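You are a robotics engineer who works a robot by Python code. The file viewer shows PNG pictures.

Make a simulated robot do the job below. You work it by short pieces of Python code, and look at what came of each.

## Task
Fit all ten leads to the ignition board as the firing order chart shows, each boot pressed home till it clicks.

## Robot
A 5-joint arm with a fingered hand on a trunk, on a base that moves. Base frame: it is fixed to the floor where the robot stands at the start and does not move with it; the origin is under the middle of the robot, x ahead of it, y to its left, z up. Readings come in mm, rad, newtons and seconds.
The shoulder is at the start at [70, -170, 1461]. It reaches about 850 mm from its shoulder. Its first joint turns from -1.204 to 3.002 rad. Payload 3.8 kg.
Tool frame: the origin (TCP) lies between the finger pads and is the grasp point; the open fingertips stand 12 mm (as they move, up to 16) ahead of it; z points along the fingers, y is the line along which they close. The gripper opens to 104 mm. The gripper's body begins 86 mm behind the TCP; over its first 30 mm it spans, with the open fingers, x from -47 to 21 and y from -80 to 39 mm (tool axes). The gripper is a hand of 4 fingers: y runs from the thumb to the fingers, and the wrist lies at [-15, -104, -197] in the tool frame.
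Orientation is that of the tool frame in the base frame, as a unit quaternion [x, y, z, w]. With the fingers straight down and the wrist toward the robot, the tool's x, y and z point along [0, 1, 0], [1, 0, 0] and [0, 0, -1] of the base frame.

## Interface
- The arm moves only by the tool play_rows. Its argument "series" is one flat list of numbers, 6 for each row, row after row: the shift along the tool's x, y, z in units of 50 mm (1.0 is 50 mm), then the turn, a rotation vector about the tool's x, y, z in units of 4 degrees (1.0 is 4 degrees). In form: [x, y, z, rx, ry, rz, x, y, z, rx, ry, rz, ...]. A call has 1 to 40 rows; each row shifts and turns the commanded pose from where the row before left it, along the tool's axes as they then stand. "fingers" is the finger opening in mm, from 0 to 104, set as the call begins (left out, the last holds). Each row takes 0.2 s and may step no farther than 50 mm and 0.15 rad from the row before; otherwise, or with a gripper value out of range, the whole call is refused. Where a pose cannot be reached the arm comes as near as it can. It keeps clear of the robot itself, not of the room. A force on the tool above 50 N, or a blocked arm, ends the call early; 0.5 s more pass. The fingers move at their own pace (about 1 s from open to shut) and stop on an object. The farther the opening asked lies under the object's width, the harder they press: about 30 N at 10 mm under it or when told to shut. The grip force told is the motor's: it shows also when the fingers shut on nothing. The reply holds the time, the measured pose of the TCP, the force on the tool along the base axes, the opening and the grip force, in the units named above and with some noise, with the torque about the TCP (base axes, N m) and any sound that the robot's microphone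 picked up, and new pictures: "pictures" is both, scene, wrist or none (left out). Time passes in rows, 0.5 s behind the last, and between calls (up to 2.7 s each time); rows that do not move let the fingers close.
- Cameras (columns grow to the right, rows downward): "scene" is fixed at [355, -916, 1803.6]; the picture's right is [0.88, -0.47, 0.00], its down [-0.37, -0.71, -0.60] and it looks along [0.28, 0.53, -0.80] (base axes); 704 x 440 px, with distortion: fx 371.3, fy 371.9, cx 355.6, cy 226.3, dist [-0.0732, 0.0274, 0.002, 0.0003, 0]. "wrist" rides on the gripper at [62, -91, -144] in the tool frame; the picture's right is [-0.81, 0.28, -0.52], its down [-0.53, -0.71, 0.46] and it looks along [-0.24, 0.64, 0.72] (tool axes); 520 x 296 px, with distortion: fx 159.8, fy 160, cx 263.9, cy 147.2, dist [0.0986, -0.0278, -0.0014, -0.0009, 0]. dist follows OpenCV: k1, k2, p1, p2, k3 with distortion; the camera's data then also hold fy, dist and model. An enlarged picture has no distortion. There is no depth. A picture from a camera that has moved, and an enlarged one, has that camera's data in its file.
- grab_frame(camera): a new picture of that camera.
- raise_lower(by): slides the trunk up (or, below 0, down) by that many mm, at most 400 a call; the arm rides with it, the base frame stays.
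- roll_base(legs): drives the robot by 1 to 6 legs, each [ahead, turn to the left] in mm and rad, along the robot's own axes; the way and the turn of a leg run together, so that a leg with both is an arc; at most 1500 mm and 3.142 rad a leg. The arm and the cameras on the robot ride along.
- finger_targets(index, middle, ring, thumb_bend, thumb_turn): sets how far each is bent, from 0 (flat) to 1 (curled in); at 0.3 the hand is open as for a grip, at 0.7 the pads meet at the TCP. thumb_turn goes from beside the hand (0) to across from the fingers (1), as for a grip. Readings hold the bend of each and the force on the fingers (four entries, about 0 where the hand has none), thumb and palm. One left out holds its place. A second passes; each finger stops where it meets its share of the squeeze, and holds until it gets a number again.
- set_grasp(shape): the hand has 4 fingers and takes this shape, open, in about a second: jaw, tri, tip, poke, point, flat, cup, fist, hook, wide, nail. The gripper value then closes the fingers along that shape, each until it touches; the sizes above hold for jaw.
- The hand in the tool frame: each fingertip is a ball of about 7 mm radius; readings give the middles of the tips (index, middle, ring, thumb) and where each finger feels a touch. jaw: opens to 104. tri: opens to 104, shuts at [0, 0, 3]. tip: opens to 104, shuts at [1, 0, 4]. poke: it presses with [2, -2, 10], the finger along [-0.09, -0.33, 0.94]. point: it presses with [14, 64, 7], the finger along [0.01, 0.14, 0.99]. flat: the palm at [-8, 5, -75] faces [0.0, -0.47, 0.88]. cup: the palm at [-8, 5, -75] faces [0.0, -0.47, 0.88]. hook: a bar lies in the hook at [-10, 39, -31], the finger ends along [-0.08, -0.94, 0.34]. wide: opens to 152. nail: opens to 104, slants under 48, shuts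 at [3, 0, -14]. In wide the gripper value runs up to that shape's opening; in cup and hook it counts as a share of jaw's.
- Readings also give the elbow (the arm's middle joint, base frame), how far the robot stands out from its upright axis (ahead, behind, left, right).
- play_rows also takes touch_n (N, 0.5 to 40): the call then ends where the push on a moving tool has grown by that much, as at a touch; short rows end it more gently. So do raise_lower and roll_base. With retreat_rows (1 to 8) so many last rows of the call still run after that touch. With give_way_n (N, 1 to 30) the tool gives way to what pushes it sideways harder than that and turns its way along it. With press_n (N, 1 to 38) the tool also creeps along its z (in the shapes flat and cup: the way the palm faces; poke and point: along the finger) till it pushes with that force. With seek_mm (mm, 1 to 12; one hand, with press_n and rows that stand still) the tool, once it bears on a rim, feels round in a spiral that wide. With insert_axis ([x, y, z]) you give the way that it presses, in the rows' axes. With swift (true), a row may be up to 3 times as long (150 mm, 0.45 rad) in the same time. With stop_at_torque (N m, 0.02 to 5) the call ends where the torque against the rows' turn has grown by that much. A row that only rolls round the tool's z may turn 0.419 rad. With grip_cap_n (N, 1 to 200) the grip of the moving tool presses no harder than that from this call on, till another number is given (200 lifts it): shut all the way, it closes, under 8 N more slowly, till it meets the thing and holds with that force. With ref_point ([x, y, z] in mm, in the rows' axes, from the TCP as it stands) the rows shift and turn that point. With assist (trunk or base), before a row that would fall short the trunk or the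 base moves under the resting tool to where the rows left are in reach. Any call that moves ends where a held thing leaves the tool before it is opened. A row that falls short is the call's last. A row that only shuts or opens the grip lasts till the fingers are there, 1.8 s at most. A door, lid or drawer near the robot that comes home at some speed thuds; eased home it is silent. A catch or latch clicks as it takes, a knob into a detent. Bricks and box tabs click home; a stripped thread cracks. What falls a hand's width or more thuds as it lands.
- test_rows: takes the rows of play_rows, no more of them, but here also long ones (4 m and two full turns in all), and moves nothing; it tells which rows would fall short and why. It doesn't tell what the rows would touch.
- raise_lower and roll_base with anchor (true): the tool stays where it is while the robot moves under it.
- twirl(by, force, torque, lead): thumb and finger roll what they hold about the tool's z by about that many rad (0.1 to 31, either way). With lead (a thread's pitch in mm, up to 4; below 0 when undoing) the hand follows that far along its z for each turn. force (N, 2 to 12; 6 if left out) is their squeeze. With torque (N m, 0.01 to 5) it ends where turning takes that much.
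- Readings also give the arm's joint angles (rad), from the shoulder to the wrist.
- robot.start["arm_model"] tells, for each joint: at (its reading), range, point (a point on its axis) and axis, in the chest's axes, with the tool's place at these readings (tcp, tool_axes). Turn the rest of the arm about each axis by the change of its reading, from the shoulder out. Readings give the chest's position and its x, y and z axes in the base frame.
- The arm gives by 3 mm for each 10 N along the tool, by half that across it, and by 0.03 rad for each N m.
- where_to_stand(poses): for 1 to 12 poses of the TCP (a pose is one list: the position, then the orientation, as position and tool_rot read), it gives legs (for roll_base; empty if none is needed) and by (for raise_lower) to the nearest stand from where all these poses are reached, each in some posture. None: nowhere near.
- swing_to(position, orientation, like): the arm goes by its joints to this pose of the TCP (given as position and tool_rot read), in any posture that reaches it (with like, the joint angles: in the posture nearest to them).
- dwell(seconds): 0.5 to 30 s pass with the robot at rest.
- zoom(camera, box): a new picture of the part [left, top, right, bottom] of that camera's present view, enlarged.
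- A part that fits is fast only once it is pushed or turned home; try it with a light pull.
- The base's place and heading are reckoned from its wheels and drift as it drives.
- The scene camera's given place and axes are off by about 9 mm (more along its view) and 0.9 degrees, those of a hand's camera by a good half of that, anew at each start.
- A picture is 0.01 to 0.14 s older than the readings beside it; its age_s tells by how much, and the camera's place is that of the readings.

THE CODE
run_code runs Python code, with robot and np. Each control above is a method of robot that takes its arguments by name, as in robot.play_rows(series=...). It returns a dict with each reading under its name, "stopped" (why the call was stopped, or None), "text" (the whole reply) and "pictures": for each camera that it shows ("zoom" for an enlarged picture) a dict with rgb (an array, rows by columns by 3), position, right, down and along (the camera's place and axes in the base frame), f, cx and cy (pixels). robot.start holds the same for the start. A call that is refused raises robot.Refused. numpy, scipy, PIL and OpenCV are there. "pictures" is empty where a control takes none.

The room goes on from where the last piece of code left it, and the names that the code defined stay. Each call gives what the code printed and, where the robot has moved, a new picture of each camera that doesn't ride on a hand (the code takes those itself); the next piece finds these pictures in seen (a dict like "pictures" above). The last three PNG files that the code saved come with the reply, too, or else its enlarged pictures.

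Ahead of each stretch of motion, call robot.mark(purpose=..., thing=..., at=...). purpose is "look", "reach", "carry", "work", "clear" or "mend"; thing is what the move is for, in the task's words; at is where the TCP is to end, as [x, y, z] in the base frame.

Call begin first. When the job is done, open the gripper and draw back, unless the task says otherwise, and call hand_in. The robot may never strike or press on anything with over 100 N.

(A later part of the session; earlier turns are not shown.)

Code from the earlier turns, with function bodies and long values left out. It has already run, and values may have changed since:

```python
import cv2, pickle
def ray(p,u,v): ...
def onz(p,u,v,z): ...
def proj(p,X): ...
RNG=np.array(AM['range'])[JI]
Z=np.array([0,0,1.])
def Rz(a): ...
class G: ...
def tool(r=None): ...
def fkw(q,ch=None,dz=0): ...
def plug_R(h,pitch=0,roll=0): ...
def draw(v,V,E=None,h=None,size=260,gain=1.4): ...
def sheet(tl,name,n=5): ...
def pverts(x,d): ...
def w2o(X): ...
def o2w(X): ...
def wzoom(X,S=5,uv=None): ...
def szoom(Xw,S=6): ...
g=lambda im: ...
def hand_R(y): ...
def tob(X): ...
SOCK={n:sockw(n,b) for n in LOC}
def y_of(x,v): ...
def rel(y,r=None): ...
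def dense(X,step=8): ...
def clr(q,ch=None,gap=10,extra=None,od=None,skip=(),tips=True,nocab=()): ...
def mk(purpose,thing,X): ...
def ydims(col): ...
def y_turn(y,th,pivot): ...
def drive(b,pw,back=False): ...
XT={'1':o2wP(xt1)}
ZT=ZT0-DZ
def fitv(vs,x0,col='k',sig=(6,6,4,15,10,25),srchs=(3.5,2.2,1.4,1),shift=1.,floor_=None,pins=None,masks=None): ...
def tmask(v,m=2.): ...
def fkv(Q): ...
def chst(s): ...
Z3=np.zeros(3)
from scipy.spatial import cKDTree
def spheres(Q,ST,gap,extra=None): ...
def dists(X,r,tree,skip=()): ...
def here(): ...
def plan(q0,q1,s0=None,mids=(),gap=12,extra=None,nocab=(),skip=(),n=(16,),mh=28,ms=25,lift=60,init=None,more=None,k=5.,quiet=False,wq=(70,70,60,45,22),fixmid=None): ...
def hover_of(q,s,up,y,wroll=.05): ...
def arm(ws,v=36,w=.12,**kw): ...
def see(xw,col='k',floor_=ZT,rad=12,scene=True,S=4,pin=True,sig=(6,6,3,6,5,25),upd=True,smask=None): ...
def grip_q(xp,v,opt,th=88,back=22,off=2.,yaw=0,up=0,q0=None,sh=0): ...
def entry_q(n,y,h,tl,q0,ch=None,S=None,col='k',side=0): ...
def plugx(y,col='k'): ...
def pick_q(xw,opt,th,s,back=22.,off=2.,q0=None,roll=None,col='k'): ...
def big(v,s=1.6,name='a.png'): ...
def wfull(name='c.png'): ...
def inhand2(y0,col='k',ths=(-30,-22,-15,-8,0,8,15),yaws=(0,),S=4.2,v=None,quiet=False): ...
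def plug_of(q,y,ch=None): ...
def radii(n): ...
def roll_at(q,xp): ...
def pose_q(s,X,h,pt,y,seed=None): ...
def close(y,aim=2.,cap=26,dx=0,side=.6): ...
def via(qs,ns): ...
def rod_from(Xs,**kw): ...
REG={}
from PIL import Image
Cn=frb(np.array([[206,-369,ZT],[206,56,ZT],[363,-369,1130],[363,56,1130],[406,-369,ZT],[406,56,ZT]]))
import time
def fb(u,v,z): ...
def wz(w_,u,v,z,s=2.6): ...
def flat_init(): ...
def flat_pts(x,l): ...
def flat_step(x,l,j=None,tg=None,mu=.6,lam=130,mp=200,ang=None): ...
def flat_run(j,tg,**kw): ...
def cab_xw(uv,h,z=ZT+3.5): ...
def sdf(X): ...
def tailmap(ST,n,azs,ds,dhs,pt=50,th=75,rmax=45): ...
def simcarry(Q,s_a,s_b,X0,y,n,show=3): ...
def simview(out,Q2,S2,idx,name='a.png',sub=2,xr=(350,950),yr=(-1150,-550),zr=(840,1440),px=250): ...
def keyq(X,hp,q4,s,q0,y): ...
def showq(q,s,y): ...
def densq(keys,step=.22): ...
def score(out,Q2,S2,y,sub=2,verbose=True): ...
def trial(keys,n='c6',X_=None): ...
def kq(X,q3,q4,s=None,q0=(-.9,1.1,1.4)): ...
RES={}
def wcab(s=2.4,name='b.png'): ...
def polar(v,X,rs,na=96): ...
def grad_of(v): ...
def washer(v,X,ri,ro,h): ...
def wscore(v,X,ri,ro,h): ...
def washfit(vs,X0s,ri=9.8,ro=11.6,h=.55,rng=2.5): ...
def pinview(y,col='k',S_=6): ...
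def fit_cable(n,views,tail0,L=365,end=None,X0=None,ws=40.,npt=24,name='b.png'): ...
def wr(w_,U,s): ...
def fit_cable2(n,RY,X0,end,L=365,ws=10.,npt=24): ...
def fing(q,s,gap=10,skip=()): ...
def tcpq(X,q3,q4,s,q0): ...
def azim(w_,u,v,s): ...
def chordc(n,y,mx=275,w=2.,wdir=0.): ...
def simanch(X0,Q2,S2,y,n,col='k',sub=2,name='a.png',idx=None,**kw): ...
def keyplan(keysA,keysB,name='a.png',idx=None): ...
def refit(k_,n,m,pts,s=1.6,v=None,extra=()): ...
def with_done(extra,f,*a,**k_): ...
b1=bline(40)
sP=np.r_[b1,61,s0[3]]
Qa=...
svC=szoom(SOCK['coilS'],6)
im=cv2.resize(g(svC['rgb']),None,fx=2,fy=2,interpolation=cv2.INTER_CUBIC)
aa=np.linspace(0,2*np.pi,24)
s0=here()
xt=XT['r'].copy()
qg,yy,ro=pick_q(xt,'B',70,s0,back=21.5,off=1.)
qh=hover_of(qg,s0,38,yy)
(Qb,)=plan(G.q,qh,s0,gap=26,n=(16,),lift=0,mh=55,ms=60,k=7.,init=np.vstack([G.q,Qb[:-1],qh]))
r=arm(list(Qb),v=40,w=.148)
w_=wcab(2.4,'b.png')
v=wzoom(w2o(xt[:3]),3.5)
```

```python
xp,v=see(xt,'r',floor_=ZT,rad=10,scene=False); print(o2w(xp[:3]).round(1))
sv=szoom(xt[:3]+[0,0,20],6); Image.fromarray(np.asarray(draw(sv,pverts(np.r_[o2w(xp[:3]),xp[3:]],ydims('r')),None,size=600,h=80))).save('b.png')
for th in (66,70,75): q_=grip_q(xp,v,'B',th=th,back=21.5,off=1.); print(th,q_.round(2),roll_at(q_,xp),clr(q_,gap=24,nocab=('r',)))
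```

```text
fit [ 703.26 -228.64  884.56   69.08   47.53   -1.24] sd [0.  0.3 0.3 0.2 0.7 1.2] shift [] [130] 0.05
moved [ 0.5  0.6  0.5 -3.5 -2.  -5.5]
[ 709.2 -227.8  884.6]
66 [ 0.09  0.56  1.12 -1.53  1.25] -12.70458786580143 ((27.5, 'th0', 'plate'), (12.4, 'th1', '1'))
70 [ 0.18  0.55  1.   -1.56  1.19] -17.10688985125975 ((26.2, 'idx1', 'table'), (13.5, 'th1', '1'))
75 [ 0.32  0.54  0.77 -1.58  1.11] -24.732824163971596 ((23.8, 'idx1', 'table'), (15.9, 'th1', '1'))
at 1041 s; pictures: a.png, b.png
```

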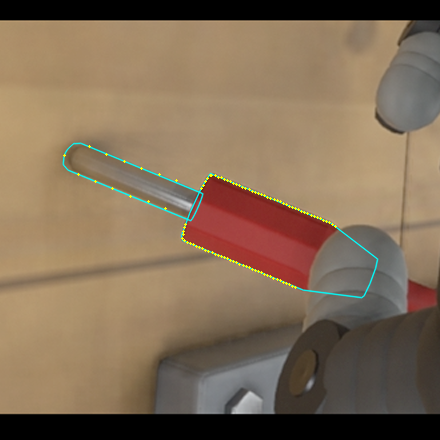

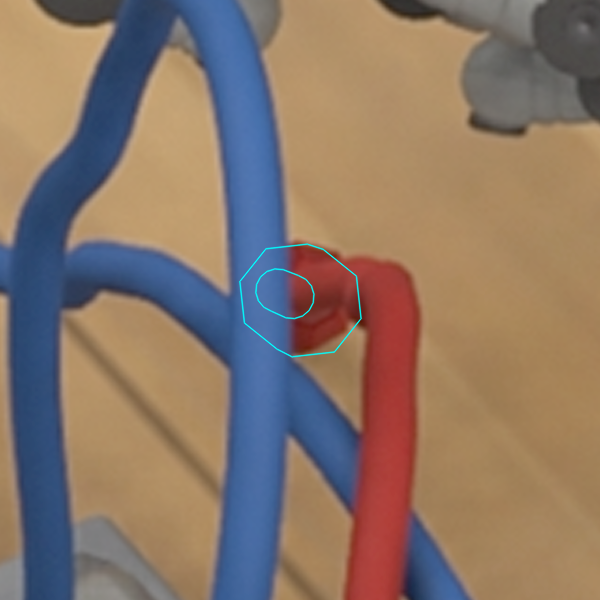

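```python
P_r=onz(sv,*(proj(sv,o2w(xp[:3])-20*plug_R(*xp[3:5])[:,0])+np.array([350-300,285-300])/3.75),xp[2]+30); o,d=ray(sv,*(proj(sv,o2w(xp[:3])-20*plug_R(*xp[3:5])[:,0])+np.array([350-300,285-300])/3.75))
x_=xp.copy(); x_[3]=77; x_[4]=49; x2=fitv([v],x_,'r',sig=(2,2,1,1.2,1.5,25),floor_=ZT+1,masks=[tmask(v)],pins=[True],srchs=(2.5,1.6,1)); sheet(G.tl,'a.png')
for x in (xp,x2):
    rr=o2w(x[:3]-40*plug_R(*x[3:5])[:,0]); W=rr-o; print((W-d*(W@d)).round(1))
Image.fromarray(np.asarray(draw(sv,pverts(np.r_[o2w(x2[:3]),x2[3:]],ydims('r')),None,size=600,h=80))).save('b.png')
```

```text
fit [ 703.21 -229.05  884.1    69.75   46.31    1.09] sd [0.  0.2 0.2 0.2 0.5 1.2] shift [] [130] 0.22
[-5.9  0.8 -1.8]
[-5.9 -0.4 -2.7]
at 1041 s; pictures: a.png, b.png
```

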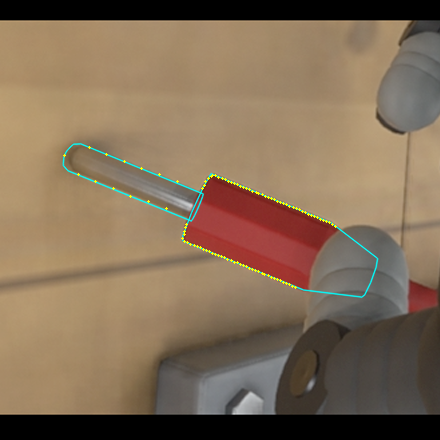

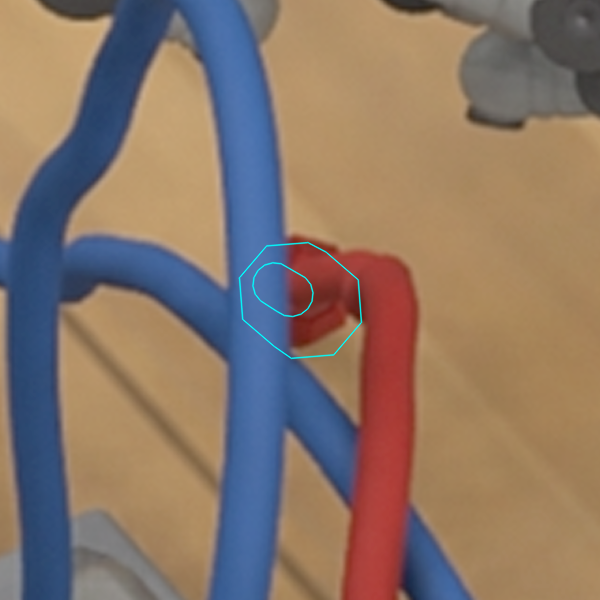

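```python
qs=[grip_q(xp,v,'B',th=68,back=21.5,off=1.,up=u) for u in (14,0)]; mk('reach','free end of the red lead',fkw(qs[-1])[0]); r=arm(qs,v=14,still=1); print(r['finger forces'])
def wcheck(xp,col,floor_=ZT+1.):
    p,R=tool(); v2=wzoom(p+R@np.array([8,0,-10]),5.5); x2=fitv([v2],xp,col,sig=(1.5,1.5,.8,2,1.5,25),floor_=floor_,masks=[tmask(v2)],pins=[True],srchs=(3,2,1.4,.9)); sheet(G.tl,'c.png'); y=y_of(x2,v2); print(y); rel(y); G.v=v2; return x2,y
x2,y=wcheck(xp,'r'); sv=szoom(xt[:3]+[0,0,20],6); Image.fromarray(np.asarray(draw(sv,pverts(np.r_[o2w(x2[:3]),x2[3:]],ydims('r')),None,size=600,h=80))).save('b.png')
```

```text
t 1042.2 stop None pos [ 694.  -247.8  889.9] F [-0.1, 0.6, 0.2] M [0.01, 0.0, -0.01] gap 25.8 grip 0.1 hc 1477.9 psi 59.2 {'stops so far': 2}
[0.1, 0.0, 0.0, 0.0, 0.1, 0.0]
fit [ 701.8  -229.57  884.52   64.63   47.94  -14.8 ] sd [0.  0.2 0.2 0.3 0.4 0.8] shift [] [114] 0.32
[ 20.33  -1.02  -5.03 -68.28   3.36   0.  ]
   index back 19.0 boot outward by 1.9 side 22.0
   middle back 43.0 boot outward by 28.8 side -0.4
   thumb back 21.7 boot outward by 2.9 side -18.7
at 1042 s; pictures: scene, c.png, b.png
```

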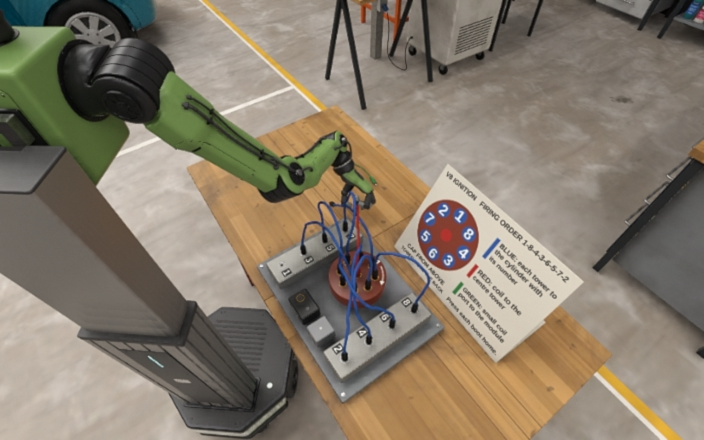

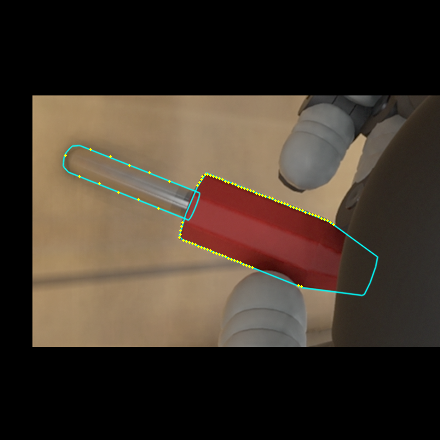

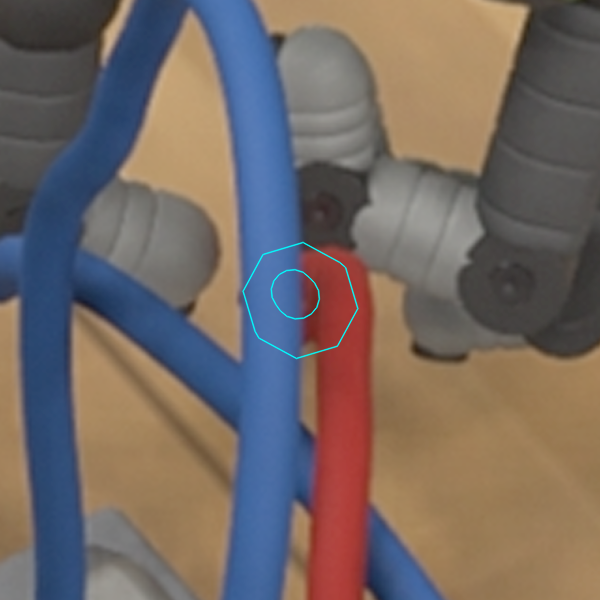

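```python
r=close(y,aim=0.,dx=-1.); y=inhand2(y,'r',ths=(-12,-6,0,6,12)); rel(y)
```

```text
t 1043.8 stop None pos [ 692.9 -248.6  887.8] F [-0.7, -0.1, 1.0] M [-0.01, 0.03, -0.04] gap 8.8 grip 25.9 hc 1477.9 psi 59.2 {'mean force': [0.16, 0.16, 0.15], 'touch': [[4.0, 7.2, -11.9], None, None, [2.9, -8.6, -13.5]], 'stops so far': 2}
   [21.6, 0.0, 0.0, 0.0, 21.4, 0.1] [[2.6, 10.3, -13.2], [-7.7, -4.4, -52.5], [-24.9, -6.5, -59.6], [1.9, -12.6, -16.5]] [0.74, 0.96, 0.98, 0.5, 1.0]
in hand [ 20.4   0.4  -3.5 -64.1   3.3   5. ] ([85], 0.12)
   index back 19.7 boot outward by 1.0 side 11.0
   middle back 47.0 boot outward by 31.7 side -2.1
   thumb back 23.1 boot outward by 3.6 side -11.7
at 1044 s; pictures: scene, a.png
```

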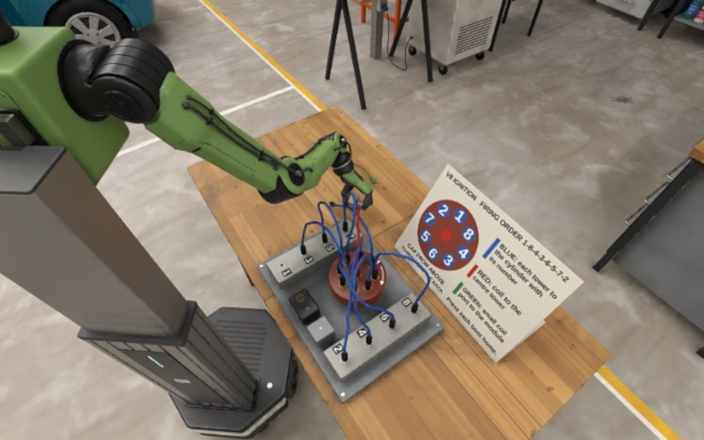

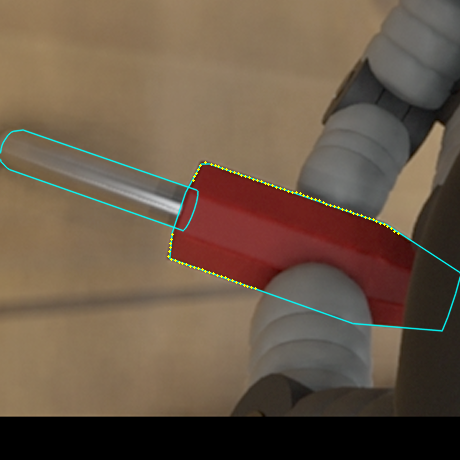

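```python
y[5]=0; s0=here(); CR=G.cab.pop('r'); Xr0=np.vstack([CR[:-6][::-1],[SOCK['C']-[0,0,27]]]); print(Xr0[0].round(),plug_of(G.q,y,chst(s0)).round())
for ps in (58.6,54,50,46):
    s=np.r_[s0[:2],ps,s0[3]]; o=[]
    for h,tl in ((24,4),(7,4),(-27,0)):
        try: q,e=entry_q('coil',y if h>0 else y_turn(y,-68,21),h,tl,[-.9,.5,2.1,.1,-1.],ch=chst(s),S=SOCK['coil']); o.append((round(e),q.round(2).tolist(),clr(q,chst(s),9,od=Z3)[0][0]))
        except AssertionError: o.append(None)
    print(ps,o)
for X in ((690,-270,1050),(650,-270,1150),(580,-270,1170),(520,-320,1190),(450,-390,1150)):
    az=np.degrees(np.arctan2(X[1]+481,X[0]-581)); print(X,round(az),[(dh,pt,[q.round(1).tolist() for q in pose_q(s0,X,az+dh,pt,y,seed=np.array([-.3,.7,1.5,-.5,.3]))[:1]]) for dh in (-30,0,30) for pt in (-30,0,30,60) if pose_q(s0,X,az+dh,pt,y)])
```

```text
[ 698. -251.  913.] [ 708. -230.  883.   65.   52.   12.]
58.6 [(52, [-1.21, 0.64, 1.15, 1.35, -1.15], 36.5), (48, [-1.15, 0.59, 1.09, 1.35, -1.14], 41.9), (42, [-1.03, 0.5, 0.95, 1.35, -1.11], 10.7)]
54 [(50, [-1.2, 0.69, 1.23, 1.28, -1.13], 42.9), (46, [-1.15, 0.63, 1.17, 1.27, -1.12], 43.9), (39, [-1.03, 0.54, 1.05, 1.26, -1.1], 10.9)]
50 [(48, [-1.19, 0.73, 1.29, 1.22, -1.11], 49.6), (43, [-1.14, 0.67, 1.24, 1.2, -1.1], 44.0), (36, [-1.03, 0.56, 1.13, 1.19, -1.08], 11.1)]
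46 [(45, [-1.18, 0.76, 1.35, 1.15, -1.09], 57.8), (40, [-1.12, 0.69, 1.3, 1.13, -1.08], 44.2), (32, [-1.02, 0.58, 1.2, 1.11, -1.07], 11.4)]
(690, -270, 1050) 63 [(-30, 0, [[-0.7, 1.0, 2.1, -1.6, 2.7]]), (-30, 30, [[-0.3, 0.7, 0.6, 1.7, -1.5]]), (-30, 60, [[-0.7, 1.1, 1.1, 1.3, -1.1]]), (0, 30, [[-0.7, 1.1, 2.1, -1.6, 1.9]]), (0, 60, [[-0.5, 0.9, 0.8, 1.6, -0.9]]), (30, -30, [[-0.8, 1.2, 1.1, 0.8, 2.5]]), (30, 60, [[-0.5, 1.0, 2.1, -1.6, 1.1]])]
(650, -270, 1150) 72 [(-30, -30, [[-0.7, 1.0, 1.0, 1.5, -2.8]]), (-30, 0, [[-0.7, 1.0, 1.0, 1.7, -2.2]]), (0, 60, [[-0.9, 1.3, 1.1, 1.7, -1.1]]), (30, 60, [[-0.7, 1.2, 1.0, 1.9, -0.7]])]
(580, -270, 1170) 90 [(-30, 0, [[-1.0, 1.3, 1.3, 1.6, -2.4]]), (30, 60, [[-0.9, 1.3, 1.2, 1.9, -0.8]])]
(520, -320, 1190) 111 []
(450, -390, 1150) 145 []
at 1044 s; pictures: none, as the robot has not moved
```

```python
for ps in (40,36,32,28,24):
    s=np.r_[s0[:2],ps,s0[3]]; o=[]
    for h,tl in ((24,4),(7,4),(-27,0)):
        try: q,e=entry_q('coil',y if h>0 else y_turn(y,-68,21),h,tl,[-.9,.5,1.4,1.,-1.],ch=chst(s),S=SOCK['coil']); o.append((round(e),q.round(2).tolist()))
        except AssertionError: o.append(None)
    print(ps,o)
sT=np.r_[s0[:2],28,s0[3]]; qHT,e=entry_q('coil',y,24,3,[-.9,.5,1.4,1.,-1.],ch=chst(sT),S=SOCK['coil'])
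ql=tcpq(fkw(G.q,chst(s0))[0]+[3,6,22],G.q[3]-.03,G.q[4],s0,G.q)
def evalcarry(Qa,Qb,s0,sT,X0,n,col='k',name=None,**kw):
    Q2=np.vstack([G.q,ql,Qa,np.repeat(Qa[-1:],8,0),Qb]); S2=np.vstack([np.repeat(s0[None],len(Qa)+2,0),np.linspace(s0,sT,9)[1:],np.repeat(sT[None],len(Qb),0)]); return simanch(X0,Q2,S2,y,n,col=col,name=name,**kw),Q2,S2
for nm_,qm in dict(a=[-.5,1.1,1.2,1.0,1.3],b=[-.8,1.3,1.2,1.6,-.6],c=[0.,1.,1.9,-1.,1.5],d=[-.3,1.4,1.6,0.,1.2],e=[.3,.9,2.0,-1.7,.8]).items():
    Qa,Qb=plan(ql,qHT,s0,[sT],gap=9,extra=plugx(y),n=(16,16),lift=0,mh=35,ms=35,init=via([ql,np.array(qm),qHT],[16,16]),more=chordc('C',y,wdir=25)); RES['t'+nm_]=(Qa,Qb); print(nm_,showq(Qa[-1],s0,y),plug_of(Qa[-1],y,chst(sT))[:5].round()); evalcarry(Qa,Qb,s0,sT,Xr0,'C')
```

```text
40 [(40, [-1.15, 0.8, 1.44, 1.04, -1.06]), (35, [-1.1, 0.72, 1.4, 1.02, -1.05]), (26, [-1.0, 0.6, 1.31, 0.99, -1.05])]
36 [(36, [-1.12, 0.81, 1.5, 0.97, -1.04]), (30, [-1.07, 0.73, 1.46, 0.94, -1.03]), (22, [-0.97, 0.6, 1.37, 0.9, -1.04])]
32 [(31, [-1.09, 0.81, 1.56, 0.88, -1.02]), (25, [-1.05, 0.72, 1.53, 0.85, -1.02]), (17, [-0.95, 0.58, 1.44, 0.81, -1.03])]
28 [(25, [-1.06, 0.79, 1.62, 0.78, -1.0]), (19, [-1.01, 0.7, 1.59, 0.75, -1.01]), (11, [-0.92, 0.56, 1.5, 0.71, -1.03])]
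24 [(18, [-1.02, 0.75, 1.69, 0.67, -0.99]), (12, [-0.98, 0.66, 1.66, 0.64, -1.01]), (4, [-0.89, 0.52, 1.56, 0.61, -1.04])]
cost 26226 hard 36 plug @1 soft 13 cam @23 top 1164 len 596
a ([-1.06, 1.83, 1.28, 0.93, 2.72], [670.0, -169.0, 1137.0, 121.0, -17.0], 'e 136 hp 30', (140.3, 'wrist', 'chart')) [ 633. -468. 1137.   90.  -17.]
  hand 9 ring1 @22.0 chord 331 jump 59 @28.0 minR 84
cost 16989 hard 33 palm @8 soft 27 idx3 @14 top 1197 len 756
b ([-0.98, 1.41, 1.06, 1.84, -1.52], [639.0, -280.0, 1179.0, 69.0, 44.0], 'e 134 hp -13', (96.6, 'cam', 'chart')) [ 549. -548. 1179.   38.   44.]
  hand -31 palm2 @14.0 chord 295 jump 147 @26.0 minR 37
cost 62012 hard 25 idx3 @26 soft -1 th2 @25 top 1142 len 891
c ([-0.53, 1.22, 1.86, -1.69, 2.88], [829.0, -302.0, 1158.0, 22.0, -19.0], 'e 20 hp 43', (84.8, 'idx2', 'chart')) [ 701. -664. 1158.   -8.  -19.]
  hand -8 flange @33.5 chord 314 jump 85 @34.0 minR 62
cost 82229 hard 25 plug @31 soft -6 ring4 @25 top 1131 len 951
d ([-0.59, 1.3, 1.76, -1.57, 2.26], [848.0, -319.0, 1137.0, 40.0, 13.0], 'e 30 hp 55', (54.7, 'idx2', 'chart')) [ 709. -688. 1137.    9.   13.]
  hand -9 palm3 @29.0 chord 317 jump 66 @35.0 minR 41
cost 62747 hard 25 idx3 @28 soft -1 th2 @27 top 1143 len 900
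e ([-0.49, 1.19, 1.86, -1.74, 2.88], [826.0, -304.0, 1160.0, 19.0, -19.0], 'e 17 hp 43', (88.8, 'idx2', 'chart')) [ 697. -664. 1160.  -12.  -19.]
  hand -7 flange @35.5 chord 311 jump 85 @36.0 minR 71
at 1044 s; pictures: none, as the robot has not moved
```

```python
def bez(rear,dr,A,L=365,m=12):
    d=np.linalg.norm(rear-A,axis=-1); k_=np.clip(np.sqrt(np.maximum(L*L-d*d,1))*.62,30,200)[:,None]; t=np.linspace(.12,.8,m)[None,:,None]
    P0,P1,P2,P3=rear[:,None],(rear+dr*k_)[:,None],(A+Z*k_)[:,None],A[None,None]
    return (1-t)**3*P0+3*(1-t)**2*t*P1+3*(1-t)*t*t*P2+t**3*P3
def cablecost(Q,S_,y,n,col='k',L=365):
    a=hand_R(y)[:,0]; X,r,nm,p,R=spheres(Q,S_,9,plugx(y,col)); rear=p+R@(y[:3]-40*a); dr=-(R@a); A=SOCK[n]+[0,0,40]; B_=bez(rear,dr,A,L); big_=[i for i,n_ in enumerate(nm) if n_[:3] in('pal','fla','wri','cam','sta','for','elb') or n_ in('th2','th3','idx3')]
    dh=(np.linalg.norm(B_[:,:,None]-X[:,None,big_],axis=-1)-r[big_]).min((1,2)); u=A+[0,0,70]-rear; u/=np.linalg.norm(u,axis=1)[:,None]; c=(dr*u).sum(1); ch_=np.linalg.norm(rear-A,axis=1)
    h,s=dists(X,r,cKDTree(np.vstack(list(G.cab.values())))); return dict(hand=dh,c=c,chord=ch_,hard=h.min(1),soft=s.min(1),plug=p+R@y[:3],dirn=R@a)
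def sample_mid(y,n,s_a,s_b,qa,qb,N=400000,col='k',mx=285,soft=25,top=8):
    rng=np.random.default_rng(0); Q=rng.uniform([-1.03,.05,.4,-1.88,-2.2],[1.,2.2,2.38,1.88,2.88],(N,5)); p,R,_,_=fkv(Q); a=hand_R(y)[:,0]; rear=p+R@(y[:3]-40*a); ok=np.ones(N,bool); SS=[s_a+(s_b-s_a)*t for t in (0,.25,.5,.75,1)]
    for s in SS: W=rear@Rz(np.radians(s[2])).T+s[[0,1,3]]; ok&=np.linalg.norm(W-SOCK[n]-[0,0,40],axis=1)<mx
    Q=Q[ok]; print(len(Q),end=' -> '); D0=None
    for s in SS:
        D=cablecost(Q,np.repeat(s[None],len(Q),0),y,n,col); ok=(D['hand']>12)&(D['hard']>30)&(D['soft']>soft)&(D['chord']+40*(1-D['c'])<mx+25)&(D['c']>-.2); Q=Q[ok]
    wq=np.array([70,70,60,45,30]); c=np.linalg.norm((Q-qa)*wq,axis=1)+np.linalg.norm((Q-qb)*wq,axis=1); Q=Q[np.argsort(c)]; print(len(Q)); out=[]
    for q in Q:
        if all(np.abs(q-o).max()>.45 for o in out): out.append(q); print('  ',q.round(2),plug_of(q,y,chst(s_a))[:5].round(),plug_of(q,y,chst(s_b))[:5].round())
        if len(out)>=top: break
    return out
for ps in (28,36):
    sT=np.r_[s0[:2],ps,s0[3]]; M_=sample_mid(y,'C',s0,sT,G.q,qHT)
```

```text
19698 -> 65
   [-0.95  0.58  1.53  1.12 -0.25] [ 423. -233. 1001.  145.   41.] [ 387. -397. 1001.  114.   41.]
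   [-1.02  0.66  1.44  1.15  0.27] [ 406. -293.  991.  158.   18.] [ 342. -440.  991.  128.   18.]
   [-0.98  0.5   2.33 -0.98  0.37] [ 387. -254.  966.  157.   34.] [ 346. -397.  966.  126.   34.]
   [-0.92  0.46  1.3   1.57 -0.35] [ 393. -276. 1026.  131.   34.] [ 340. -419. 1026.  100.   34.]
   [-0.99  0.45  1.51  0.83  1.65] [ 380. -248. 1002.  109.  -46.] [ 343. -388. 1002.   78.  -46.]
   [-1.03  0.6   2.33 -0.88  1.21] [ 394. -222.  986.  118.   15.] [ 368. -373.  986.   88.   15.]
   [-0.93  0.56  1.34  1.46  0.84] [ 380. -280. 1053.  160.  -18.] [ 326. -416. 1053.  129.  -18.]
   [-1.01  0.61  2.35 -1.3  -0.45] [ 427. -361.  984. -134.   34.] [ 326. -510.  984. -165.   34.]
25023 -> 121
   [-0.95  0.58  1.53  1.12 -0.25] [ 423. -233. 1001.  145.   41.] [ 405. -357. 1001.  122.   41.]
   [ 0.24  0.68  1.15 -1.86  1.48] [ 771. -245.  989.   31.   47.] [ 721. -502.  989.    8.   47.]
   [-1.02  0.66  1.44  1.15  0.27] [ 406. -293.  991.  158.   18.] [ 366. -406.  991.  136.   18.]
   [-0.17  0.96  1.64 -1.82  1.41] [ 792. -305. 1075.   40.   46.] [ 718. -565. 1075.   17.   46.]
   [-0.98  0.5   2.33 -0.98  0.37] [ 387. -254.  966.  157.   34.] [ 364. -362.  966.  134.   34.]
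   [-0.92  0.46  1.3   1.57 -0.35] [ 393. -276. 1026.  131.   34.] [ 361. -385. 1026.  108.   34.]
   [ 0.48  0.7   0.66 -1.84  0.84] [ 743. -284.  985.   89.   69.] [ 680. -527.  985.   66.   69.]
   [-1.01  0.45  1.26  1.49 -0.96] [ 402. -331.  995.   98.   60.] [ 349. -439.  995.   75.   60.]
at 1044 s; pictures: none, as the robot has not moved
```

```python
from scipy.sparse import coo_matrix
from scipy.sparse.csgraph import dijkstra
def under(B_,skip=()):
    """how far the proxy cable lies below any other lead that it crosses in plan"""
    C=np.vstack([dense(C,5) for k_,C in G.cab.items() if k_ not in skip]); gx=np.arange(300,900,6.); gy=np.arange(-800,-50,6.); H=np.zeros((len(gx),len(gy))); XX,YY=np.meshgrid(gx,gy,indexing='ij')
    for c in C: m=(XX-c[0])**2+(YY-c[1])**2<14**2; H[m]=np.maximum(H[m],c[2])
    i=np.clip(((B_[...,0]-300)/6).round().astype(int),0,len(gx)-1); j=np.clip(((B_[...,1]+800)/6).round().astype(int),0,len(gy)-1); return H[i,j]-B_[...,2]
def feats(Q,s,y,n,col='k',L=365,rmin=62,skip=()):
    S_=np.repeat(s[None],len(Q),0); D=cablecost(Q,S_,y,n,col,L); rear=D['plug']-40*D['dirn']; A=SOCK[n]+[0,0,40]; B_=bez(rear,-D['dirn'],A,L,m=24); u=under(B_,skip); u[np.linalg.norm(B_[...,:2]-A[:2],axis=-1)<rmin]=-99; D['under']=u.max(1); return D
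def samples(s,y,n,N=3000000,mx=300,box=((380,800),(-560,-170),(900,1300)),seed=0):
    rng=np.random.default_rng(seed); out=[]; a=hand_R(y)[:,0]; box=np.array(box)
    for _ in range(N//300000):
        Q=rng.uniform([-1.06,.03,.4,-1.92,-2.4],[1.,2.3,2.4,1.92,2.9],(300000,5)); p,R,_,_=fkv(Q); B=Rz(np.radians(s[2])); W=(p+R@(y[:3]-40*a))@B.T+s[[0,1,3]]; dr=-(R@a)@B.T; A=SOCK[n]+[0,0,40]; d=np.linalg.norm(W-A,axis=1); u=A+[0,0,70]-W; c=(dr*u).sum(1)/np.linalg.norm(u,axis=1)
        out.append(Q[(d<mx)&(d+40*(1-c)<mx+25)&(c>-.35)&(W>box[:,0]).all(1)&(W<box[:,1]).all(1)])
    return np.vstack(out)
t0=time.time(); PS=[s0[2],43.,28.]; SM={}
for ps in PS:
    s=np.r_[s0[:2],ps,s0[3]]; Q=samples(s,y,'C',N=6000000); D={}
    for i in range(0,len(Q),20000):
        for k_,v_ in feats(Q[i:i+20000],s,y,'C',skip=('1',)).items(): D.setdefault(k_,[]).append(v_)
    D={k_:np.concatenate(v_) for k_,v_ in D.items()}; ok=(D['hand']>5)&(D['hard']>15)&(D['soft']>10)&(D['under']<35); SM[ps]=(Q[ok],{k_:v_[ok] for k_,v_ in D.items()}); print(ps,len(Q),ok.sum(),time.time()-t0)
    P=D['plug'][ok]; az=np.degrees(np.arctan2(P[:,1]+481,P[:,0]-581))%360
    print('   ',[(a,int(((az>=a)&(az<a+15)).sum()),int(D['under'][ok][(az>=a)&(az<a+15)].min()) if ((az>=a)&(az<a+15)).any() else None) for a in range(45,195,15)])
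```

```text
58.70333825055805 236498 33976 75.55097389221191
    [(45, 6726, -99), (60, 4677, -99), (75, 3691, -99), (90, 2743, -99), (105, 2130, -99), (120, 1596, -99), (135, 837, -99), (150, 416, -99), (165, 203, -99), (180, 113, -99)]
43.0 405591 86431 195.21676802635193
    [(45, 9443, -99), (60, 7495, -99), (75, 7220, -99), (90, 7540, -99), (105, 7786, -99), (120, 7197, -99), (135, 3769, -99), (150, 1756, -99), (165, 945, -99), (180, 701, -99)]
28.0 497810 155566 344.48509335517883
    [(45, 10611, -99), (60, 9172, -99), (75, 10339, -99), (90, 11063, -99), (105, 12698, -99), (120, 17534, -99), (135, 13912, -99), (150, 8003, -99), (165, 5087, -99), (180, 3533, -99)]
at 1044 s; pictures: none, as the robot has not moved
```

```python
def nodecost(D):
    return 1+np.maximum(D['under']+15,0)/10+np.maximum(25-D['hand'],0)/8+np.maximum(35-D['soft'],0)/8+np.maximum(35-D['hard'],0)/8+np.maximum(D['chord']+40*(1-D['c'])-285,0)/12+np.maximum(.3-D['c'],0)*3
def okmask(D): return (D['hand']>5)&(D['hard']>15)&(D['soft']>10)&(D['under']<35)&(D['chord']+40*(1-D['c'])<325)&(D['c']>-.35)
def route(SM,PS,base,y,n,qa,qb,skip=(),turncost=250,maxn=35000,kk=16,col='k'):
    wq=np.array([70,70,60,45,30.]); rng=np.random.default_rng(1); LV=[]; mkS=lambda ps:np.r_[base[:2],ps,base[3]]; carry_=None
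    for li,ps in enumerate(PS):
        Q,D=SM[ps]; i=rng.permutation(len(Q))[:maxn]; Q=Q[i]; c=nodecost({k_:v_[i] for k_,v_ in D.items()}); pl=D['plug'][i]; link=None
        if li>0:
            Qp=LV[-1]['Q']; Dm=feats(Qp,mkS((ps+PS[li-1])/2),y,n,col,skip=skip); j=np.where(okmask(Dm))[0]; D2=feats(Qp[j],mkS(ps),y,n,col,skip=skip); m=okmask(D2); j2=j[m]
            link=(j2,len(Q)+np.arange(len(j2)),(nodecost(Dm)[j2]+nodecost(D2)[m]+LV[-1]['c'][j2])/3*np.linalg.norm(D2['plug'][m]-LV[-1]['pl'][j2],axis=1)*.45); Q=np.vstack([Q,Qp[j2]]); c=np.r_[c,nodecost(D2)[m]]; pl=np.vstack([pl,D2['plug'][m]])
        for q,flag in ((qa,li==0),(qb,li==len(PS)-1)):
            if flag: Q=np.vstack([Q,q]); c=np.r_[c,1]; pl=np.vstack([pl,plug_of(q,y,chst(mkS(ps)))[:3]])
        LV.append(dict(Q=Q,c=c,pl=pl,link=link))
    off=np.cumsum([0]+[len(l['Q']) for l in LV]); I=[];J=[];W=[]
    for li,l in enumerate(LV):
        F=np.c_[l['Q']*wq,l['pl']*.45]; d,j=cKDTree(F).query(F,kk+1); i=np.repeat(np.arange(len(F)),kk); d=d[:,1:].ravel(); j=j[:,1:].ravel(); m=d<42; I+=[off[li]+i[m]]; J+=[off[li]+j[m]]; W+=[d[m]*(l['c'][i[m]]+l['c'][j[m]])/2]
        if l['link'] is not None: a_,b_,w_=l['link']; I+=[off[li-1]+a_]; J+=[off[li]+b_]; W+=[w_+1e-3]
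    Gm=coo_matrix((np.concatenate(W),(np.concatenate(I),np.concatenate(J))),shape=(off[-1],)*2).tocsr(); st=off[1]-1-(len(PS)==1); en=off[-1]-1; dist,pred=dijkstra(Gm,directed=False,indices=st,return_predecessors=True); print('cost',dist[en])
    if not np.isfinite(dist[en]): return None
    path=[en]
    while path[-1]!=st: path.append(pred[path[-1]])
    out=[]
    for k_ in path[::-1]: li=np.searchsorted(off,k_,'right')-1; out.append((PS[li],LV[li]['Q'][k_-off[li]],LV[li]['c'][k_-off[li]]))
    return out
t0=time.time(); RT=route(SM,PS,s0,y,'C',ql,qHT,skip=('1',)); print(time.time()-t0)
if RT:
    for ps,q,c in RT: print(round(ps),q.round(2),plug_of(q,y,chst(np.r_[s0[:2],ps,s0[3]]))[:5].round(),round(c,1))
```

```text
cost 750.7377084128696
37.707706928253174
59 [ 0.05  0.58  1.25 -1.58  1.22] [ 710. -223.  906.   67.   49.] 1.0
59 [ 0.04  0.61  1.37 -1.71  0.93] [ 698. -228.  941.   88.   58.] 2.2
59 [-0.09  0.67  1.54 -1.63  0.7 ] [ 697. -241.  958.  111.   61.] 2.4
59 [-0.13  0.69  1.68 -1.75  0.83] [ 684. -235.  986.   99.   60.] 1.0
59 [-0.21  0.73  1.74 -1.68  1.03] [ 691. -238.  987.   85.   55.] 1.1
59 [-0.28  0.82  1.84 -1.68  1.16] [ 703. -245. 1013.   77.   51.] 1.0
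59 [-0.36  0.83  1.97 -1.72  1.3 ] [ 677. -242. 1024.   73.   47.] 1.7
59 [-0.4   0.81  2.08 -1.78  1.39] [ 646. -233. 1030.   72.   43.] 1.0
59 [-0.49  0.86  2.16 -1.73  1.34] [ 630. -238. 1036.   81.   45.] 1.0
59 [-0.55  0.85  2.23 -1.67  1.34] [ 606. -225. 1036.   88.   42.] 1.0
59 [-0.55  0.84  2.24 -1.62  1.11] [ 596. -222. 1032.  103.   48.] 1.0
59 [-0.6   0.81  2.27 -1.62  1.18] [ 572. -226. 1026.  102.   45.] 1.0
59 [-0.63  0.84  2.32 -1.58  1.01] [ 560. -227. 1033.  116.   48.] 1.0
59 [-0.61  0.73  2.34 -1.7   1.1 ] [ 533. -230. 1026.  107.   46.] 1.3
59 [-0.58  0.68  2.37 -1.82  1.02] [ 515. -238. 1030.  110.   48.] 1.0
59 [-0.64  0.62  2.37 -1.81  1.23] [ 492. -246. 1013.   98.   44.] 1.1
59 [-0.67  0.57  2.39 -1.85  1.51] [ 474. -250. 1010.   81.   39.] 1.6
59 [-0.64  0.52  2.31 -1.86  1.54] [ 470. -257.  989.   77.   41.] 3.3
59 [-0.71  0.47  2.35 -1.85  1.79] [ 447. -265.  987.   63.   36.] 1.5
59 [-0.82  0.48  2.35 -1.62  1.61] [ 426. -263.  977.   81.   33.] 1.4
59 [-0.85  0.46  2.36 -1.53  1.49] [ 412. -254.  975.   89.   31.] 1.0
43 [-0.85  0.46  2.36 -1.53  1.49] [ 400. -337.  975.   73.   31.] 1.0
43 [-0.88  0.42  2.36 -1.34  1.33] [ 388. -307.  975.   83.   24.] 1.0
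43 [-0.93  0.47  2.39 -1.15  1.36] [ 396. -284.  994.   86.   15.] 1.0
43 [-0.91  0.37  2.35 -1.08  1.13] [ 384. -267.  982.   93.   14.] 1.0
28 [-0.91  0.37  2.35 -1.08  1.13] [ 371. -338.  982.   78.   14.] 1.0
28 [-0.92  0.42  2.39 -0.92  0.94] [ 384. -323. 1004.   91.   13.] 1.0
28 [-0.96  0.55  2.4  -0.73  0.59] [ 392. -327. 1018.  113.   22.] 1.0
28 [-1.01  0.62  2.36 -0.48  0.2 ] [ 395. -328. 1021.  132.   35.] 1.0
28 [-1.02  0.68  2.24 -0.2   0.18] [ 403. -328. 1014.  133.   35.] 1.1
28 [-1.04  0.84  2.19 -0.    0.06] [ 410. -334. 1024.  144.   42.] 1.0
28 [-1.01  0.84  2.06  0.21 -0.05] [ 426. -345. 1015.  143.   46.] 1.0
28 [-1.05  0.82  1.98  0.41 -0.2 ] [ 411. -359. 1011.  142.   51.] 1.0
28 [-1.01  0.73  1.91  0.55 -0.51] [ 426. -361. 1012.  126.   64.] 1.0
28 [-1.03  0.8   1.86  0.7  -0.64] [ 428. -372. 1025.  117.   69.] 1.1
28 [-1.03  0.81  1.78  0.71 -0.7 ] [ 432. -398. 1005.  117.   74.] 1.0
28 [-1.05  0.77  1.69  0.83 -0.83] [ 415. -426.  992.  101.   77.] 1.2
28 [-1.06  0.8   1.63  0.76 -0.99] [ 424. -462.  971.   25.   87.] 1.0
at 1044 s; pictures: none, as the robot has not moved
```

```python
import inspect,time
print(SOCK)
for k_,C_ in G.cab.items(): print(k_,len(C_),C_[0].round(),C_[len(C_)//4].round(),C_[len(C_)//2].round(),C_[3*len(C_)//4].round(),C_[-1].round(),'top',C_[:,2].max().round())
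print(here(),G.q,y,RNG)
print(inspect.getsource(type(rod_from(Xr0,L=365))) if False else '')
p=robot.grab_frame(camera='scene')
from PIL import Image
Image.fromarray(p['pictures']['scene']['rgb']).resize((1408,880),Image.LANCZOS).save('s.png')
```

```text
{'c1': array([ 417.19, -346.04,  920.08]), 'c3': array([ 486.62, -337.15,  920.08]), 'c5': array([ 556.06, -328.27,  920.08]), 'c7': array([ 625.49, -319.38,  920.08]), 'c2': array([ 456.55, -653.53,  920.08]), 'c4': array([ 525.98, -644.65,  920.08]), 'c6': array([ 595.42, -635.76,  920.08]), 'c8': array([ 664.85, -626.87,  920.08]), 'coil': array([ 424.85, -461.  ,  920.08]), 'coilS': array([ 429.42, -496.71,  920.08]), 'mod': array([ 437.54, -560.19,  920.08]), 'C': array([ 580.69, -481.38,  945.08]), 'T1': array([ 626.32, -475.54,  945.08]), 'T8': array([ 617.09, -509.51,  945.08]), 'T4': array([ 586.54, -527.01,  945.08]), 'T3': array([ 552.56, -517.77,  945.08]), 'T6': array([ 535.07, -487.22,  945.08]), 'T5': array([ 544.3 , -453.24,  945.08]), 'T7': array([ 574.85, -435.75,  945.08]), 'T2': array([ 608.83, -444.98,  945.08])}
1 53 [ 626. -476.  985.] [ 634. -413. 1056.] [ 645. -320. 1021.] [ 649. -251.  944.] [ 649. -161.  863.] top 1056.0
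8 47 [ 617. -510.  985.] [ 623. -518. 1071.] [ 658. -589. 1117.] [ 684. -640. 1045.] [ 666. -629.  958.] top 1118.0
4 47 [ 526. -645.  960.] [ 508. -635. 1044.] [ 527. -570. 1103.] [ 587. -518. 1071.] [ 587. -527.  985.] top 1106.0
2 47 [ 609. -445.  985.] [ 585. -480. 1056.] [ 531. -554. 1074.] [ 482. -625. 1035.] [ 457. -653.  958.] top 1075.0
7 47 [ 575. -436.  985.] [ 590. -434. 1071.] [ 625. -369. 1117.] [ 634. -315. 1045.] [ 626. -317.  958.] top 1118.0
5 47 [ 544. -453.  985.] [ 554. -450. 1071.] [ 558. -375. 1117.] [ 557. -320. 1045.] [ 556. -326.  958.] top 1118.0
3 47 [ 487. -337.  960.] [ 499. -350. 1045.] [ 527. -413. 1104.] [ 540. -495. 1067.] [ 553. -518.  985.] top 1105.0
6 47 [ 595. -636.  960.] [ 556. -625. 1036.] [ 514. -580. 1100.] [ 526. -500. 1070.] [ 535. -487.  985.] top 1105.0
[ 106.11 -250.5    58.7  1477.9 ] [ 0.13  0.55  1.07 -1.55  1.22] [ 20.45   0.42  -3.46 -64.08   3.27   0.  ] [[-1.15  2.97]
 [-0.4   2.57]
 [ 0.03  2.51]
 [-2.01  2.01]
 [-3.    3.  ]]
at 1044 s; pictures: s.png
```

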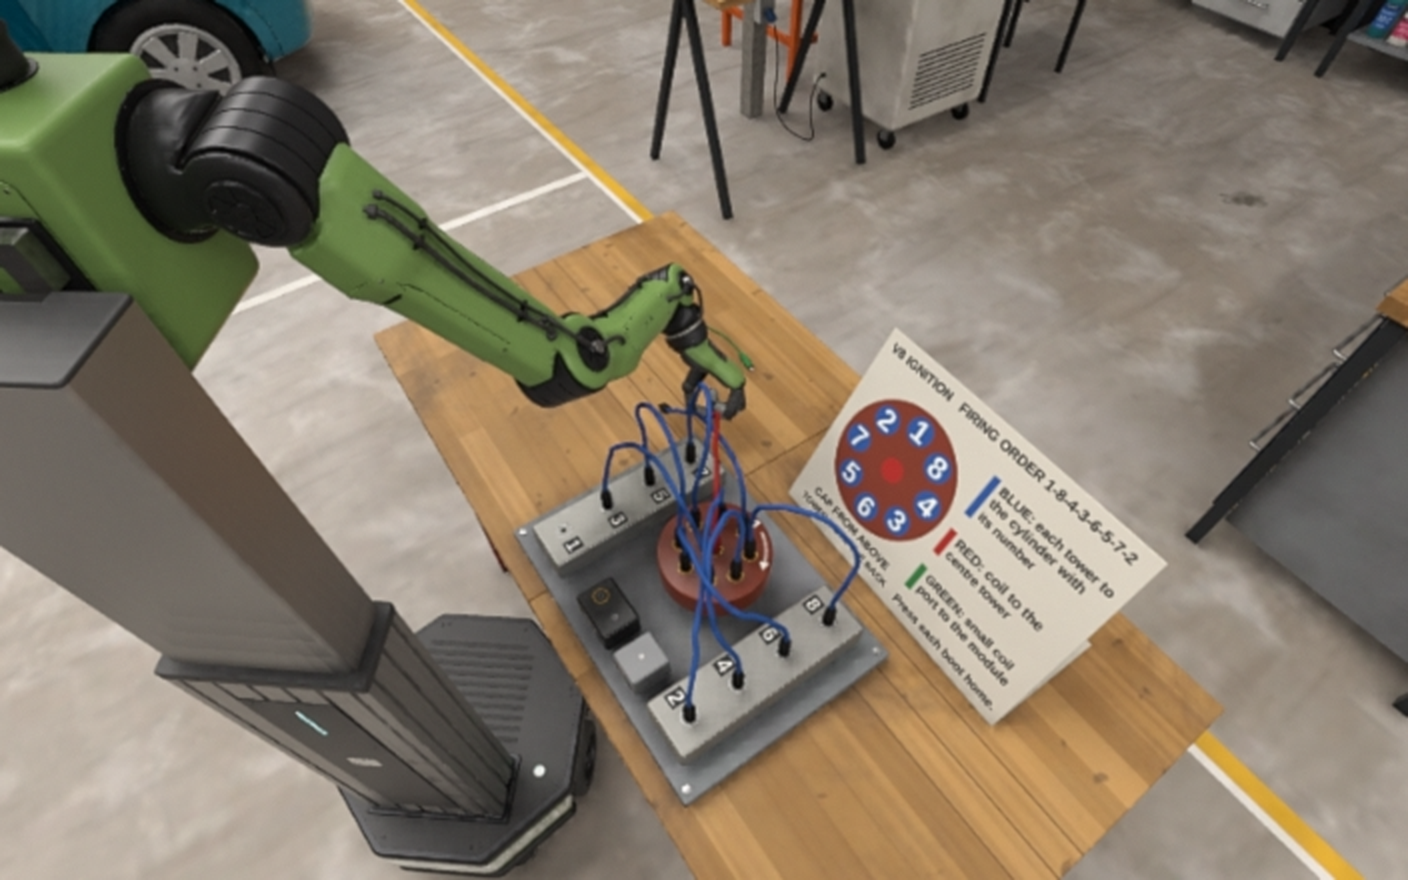

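```python
p=szoom(np.array([600,-400,1020.]),4.2)
Image.fromarray(cv2.resize(p['rgb'],None,fx=2,fy=2,interpolation=cv2.INTER_CUBIC)).save('a.png')
print(np.array(CR)[::4].round().tolist())
print(np.array(Xr0).round().tolist())
w=wfull() if False else None
```

```text
[[581.0, -481.0, 985.0], [584.0, -476.0, 1016.0], [593.0, -460.0, 1042.0], [605.0, -436.0, 1057.0], [620.0, -408.0, 1062.0], [635.0, -381.0, 1056.0], [648.0, -355.0, 1043.0], [659.0, -333.0, 1023.0], [669.0, -313.0, 1001.0], [678.0, -295.0, 976.0], [686.0, -278.0, 951.0], [694.0, -260.0, 926.0], [703.0, -240.0, 899.0], [716.0, -212.0, 863.0]]
[[698.0, -251.0, 913.0], [696.0, -256.0, 919.0], [694.0, -260.0, 926.0], [692.0, -265.0, 932.0], [690.0, -269.0, 938.0], [688.0, -274.0, 944.0], [686.0, -278.0, 951.0], [684.0, -282.0, 957.0], [682.0, -287.0, 963.0], [680.0, -291.0, 970.0], [678.0, -295.0, 976.0], [676.0, -300.0, 982.0], [674.0, -304.0, 989.0], [672.0, -309.0, 995.0], [669.0, -313.0, 1001.0], [667.0, -318.0, 1007.0], [665.0, -323.0, 1012.0], [662.0, -328.0, 1018.0], [659.0, -333.0, 1023.0], [657.0, -338.0, 1029.0], [654.0, -344.0, 1034.0], [651.0, -350.0, 1038.0], [648.0, -355.0, 1043.0], [645.0, -361.0, 1047.0], [641.0, -368.0, 1050.0], [638.0, -374.0, 1054.0], [635.0, -381.0, 1056.0], [631.0, -387.0, 1059.0], [627.0, -394.0, 1060.0], [624.0, -401.0, 1062.0], [620.0, -408.0, 1062.0], [616.0, -415.0, 1062.0], [613.0, -422.0, 1061.0], [609.0, -429.0, 1060.0], [605.0, -436.0, 1057.0], [602.0, -442.0, 1054.0], [599.0, -448.0, 1051.0], [595.0, -454.0, 1046.0], [593.0, -460.0, 1042.0], [590.0, -464.0, 1036.0], [587.0, -469.0, 1030.0], [586.0, -472.0, 1023.0], [584.0, -476.0, 1016.0], [583.0, -478.0, 1008.0], [581.0, -480.0, 1001.0], [581.0, -481.0, 993.0], [581.0, -481.0, 985.0], [581.0, -481.0, 918.0]]
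at 1044 s; pictures: a.png
```

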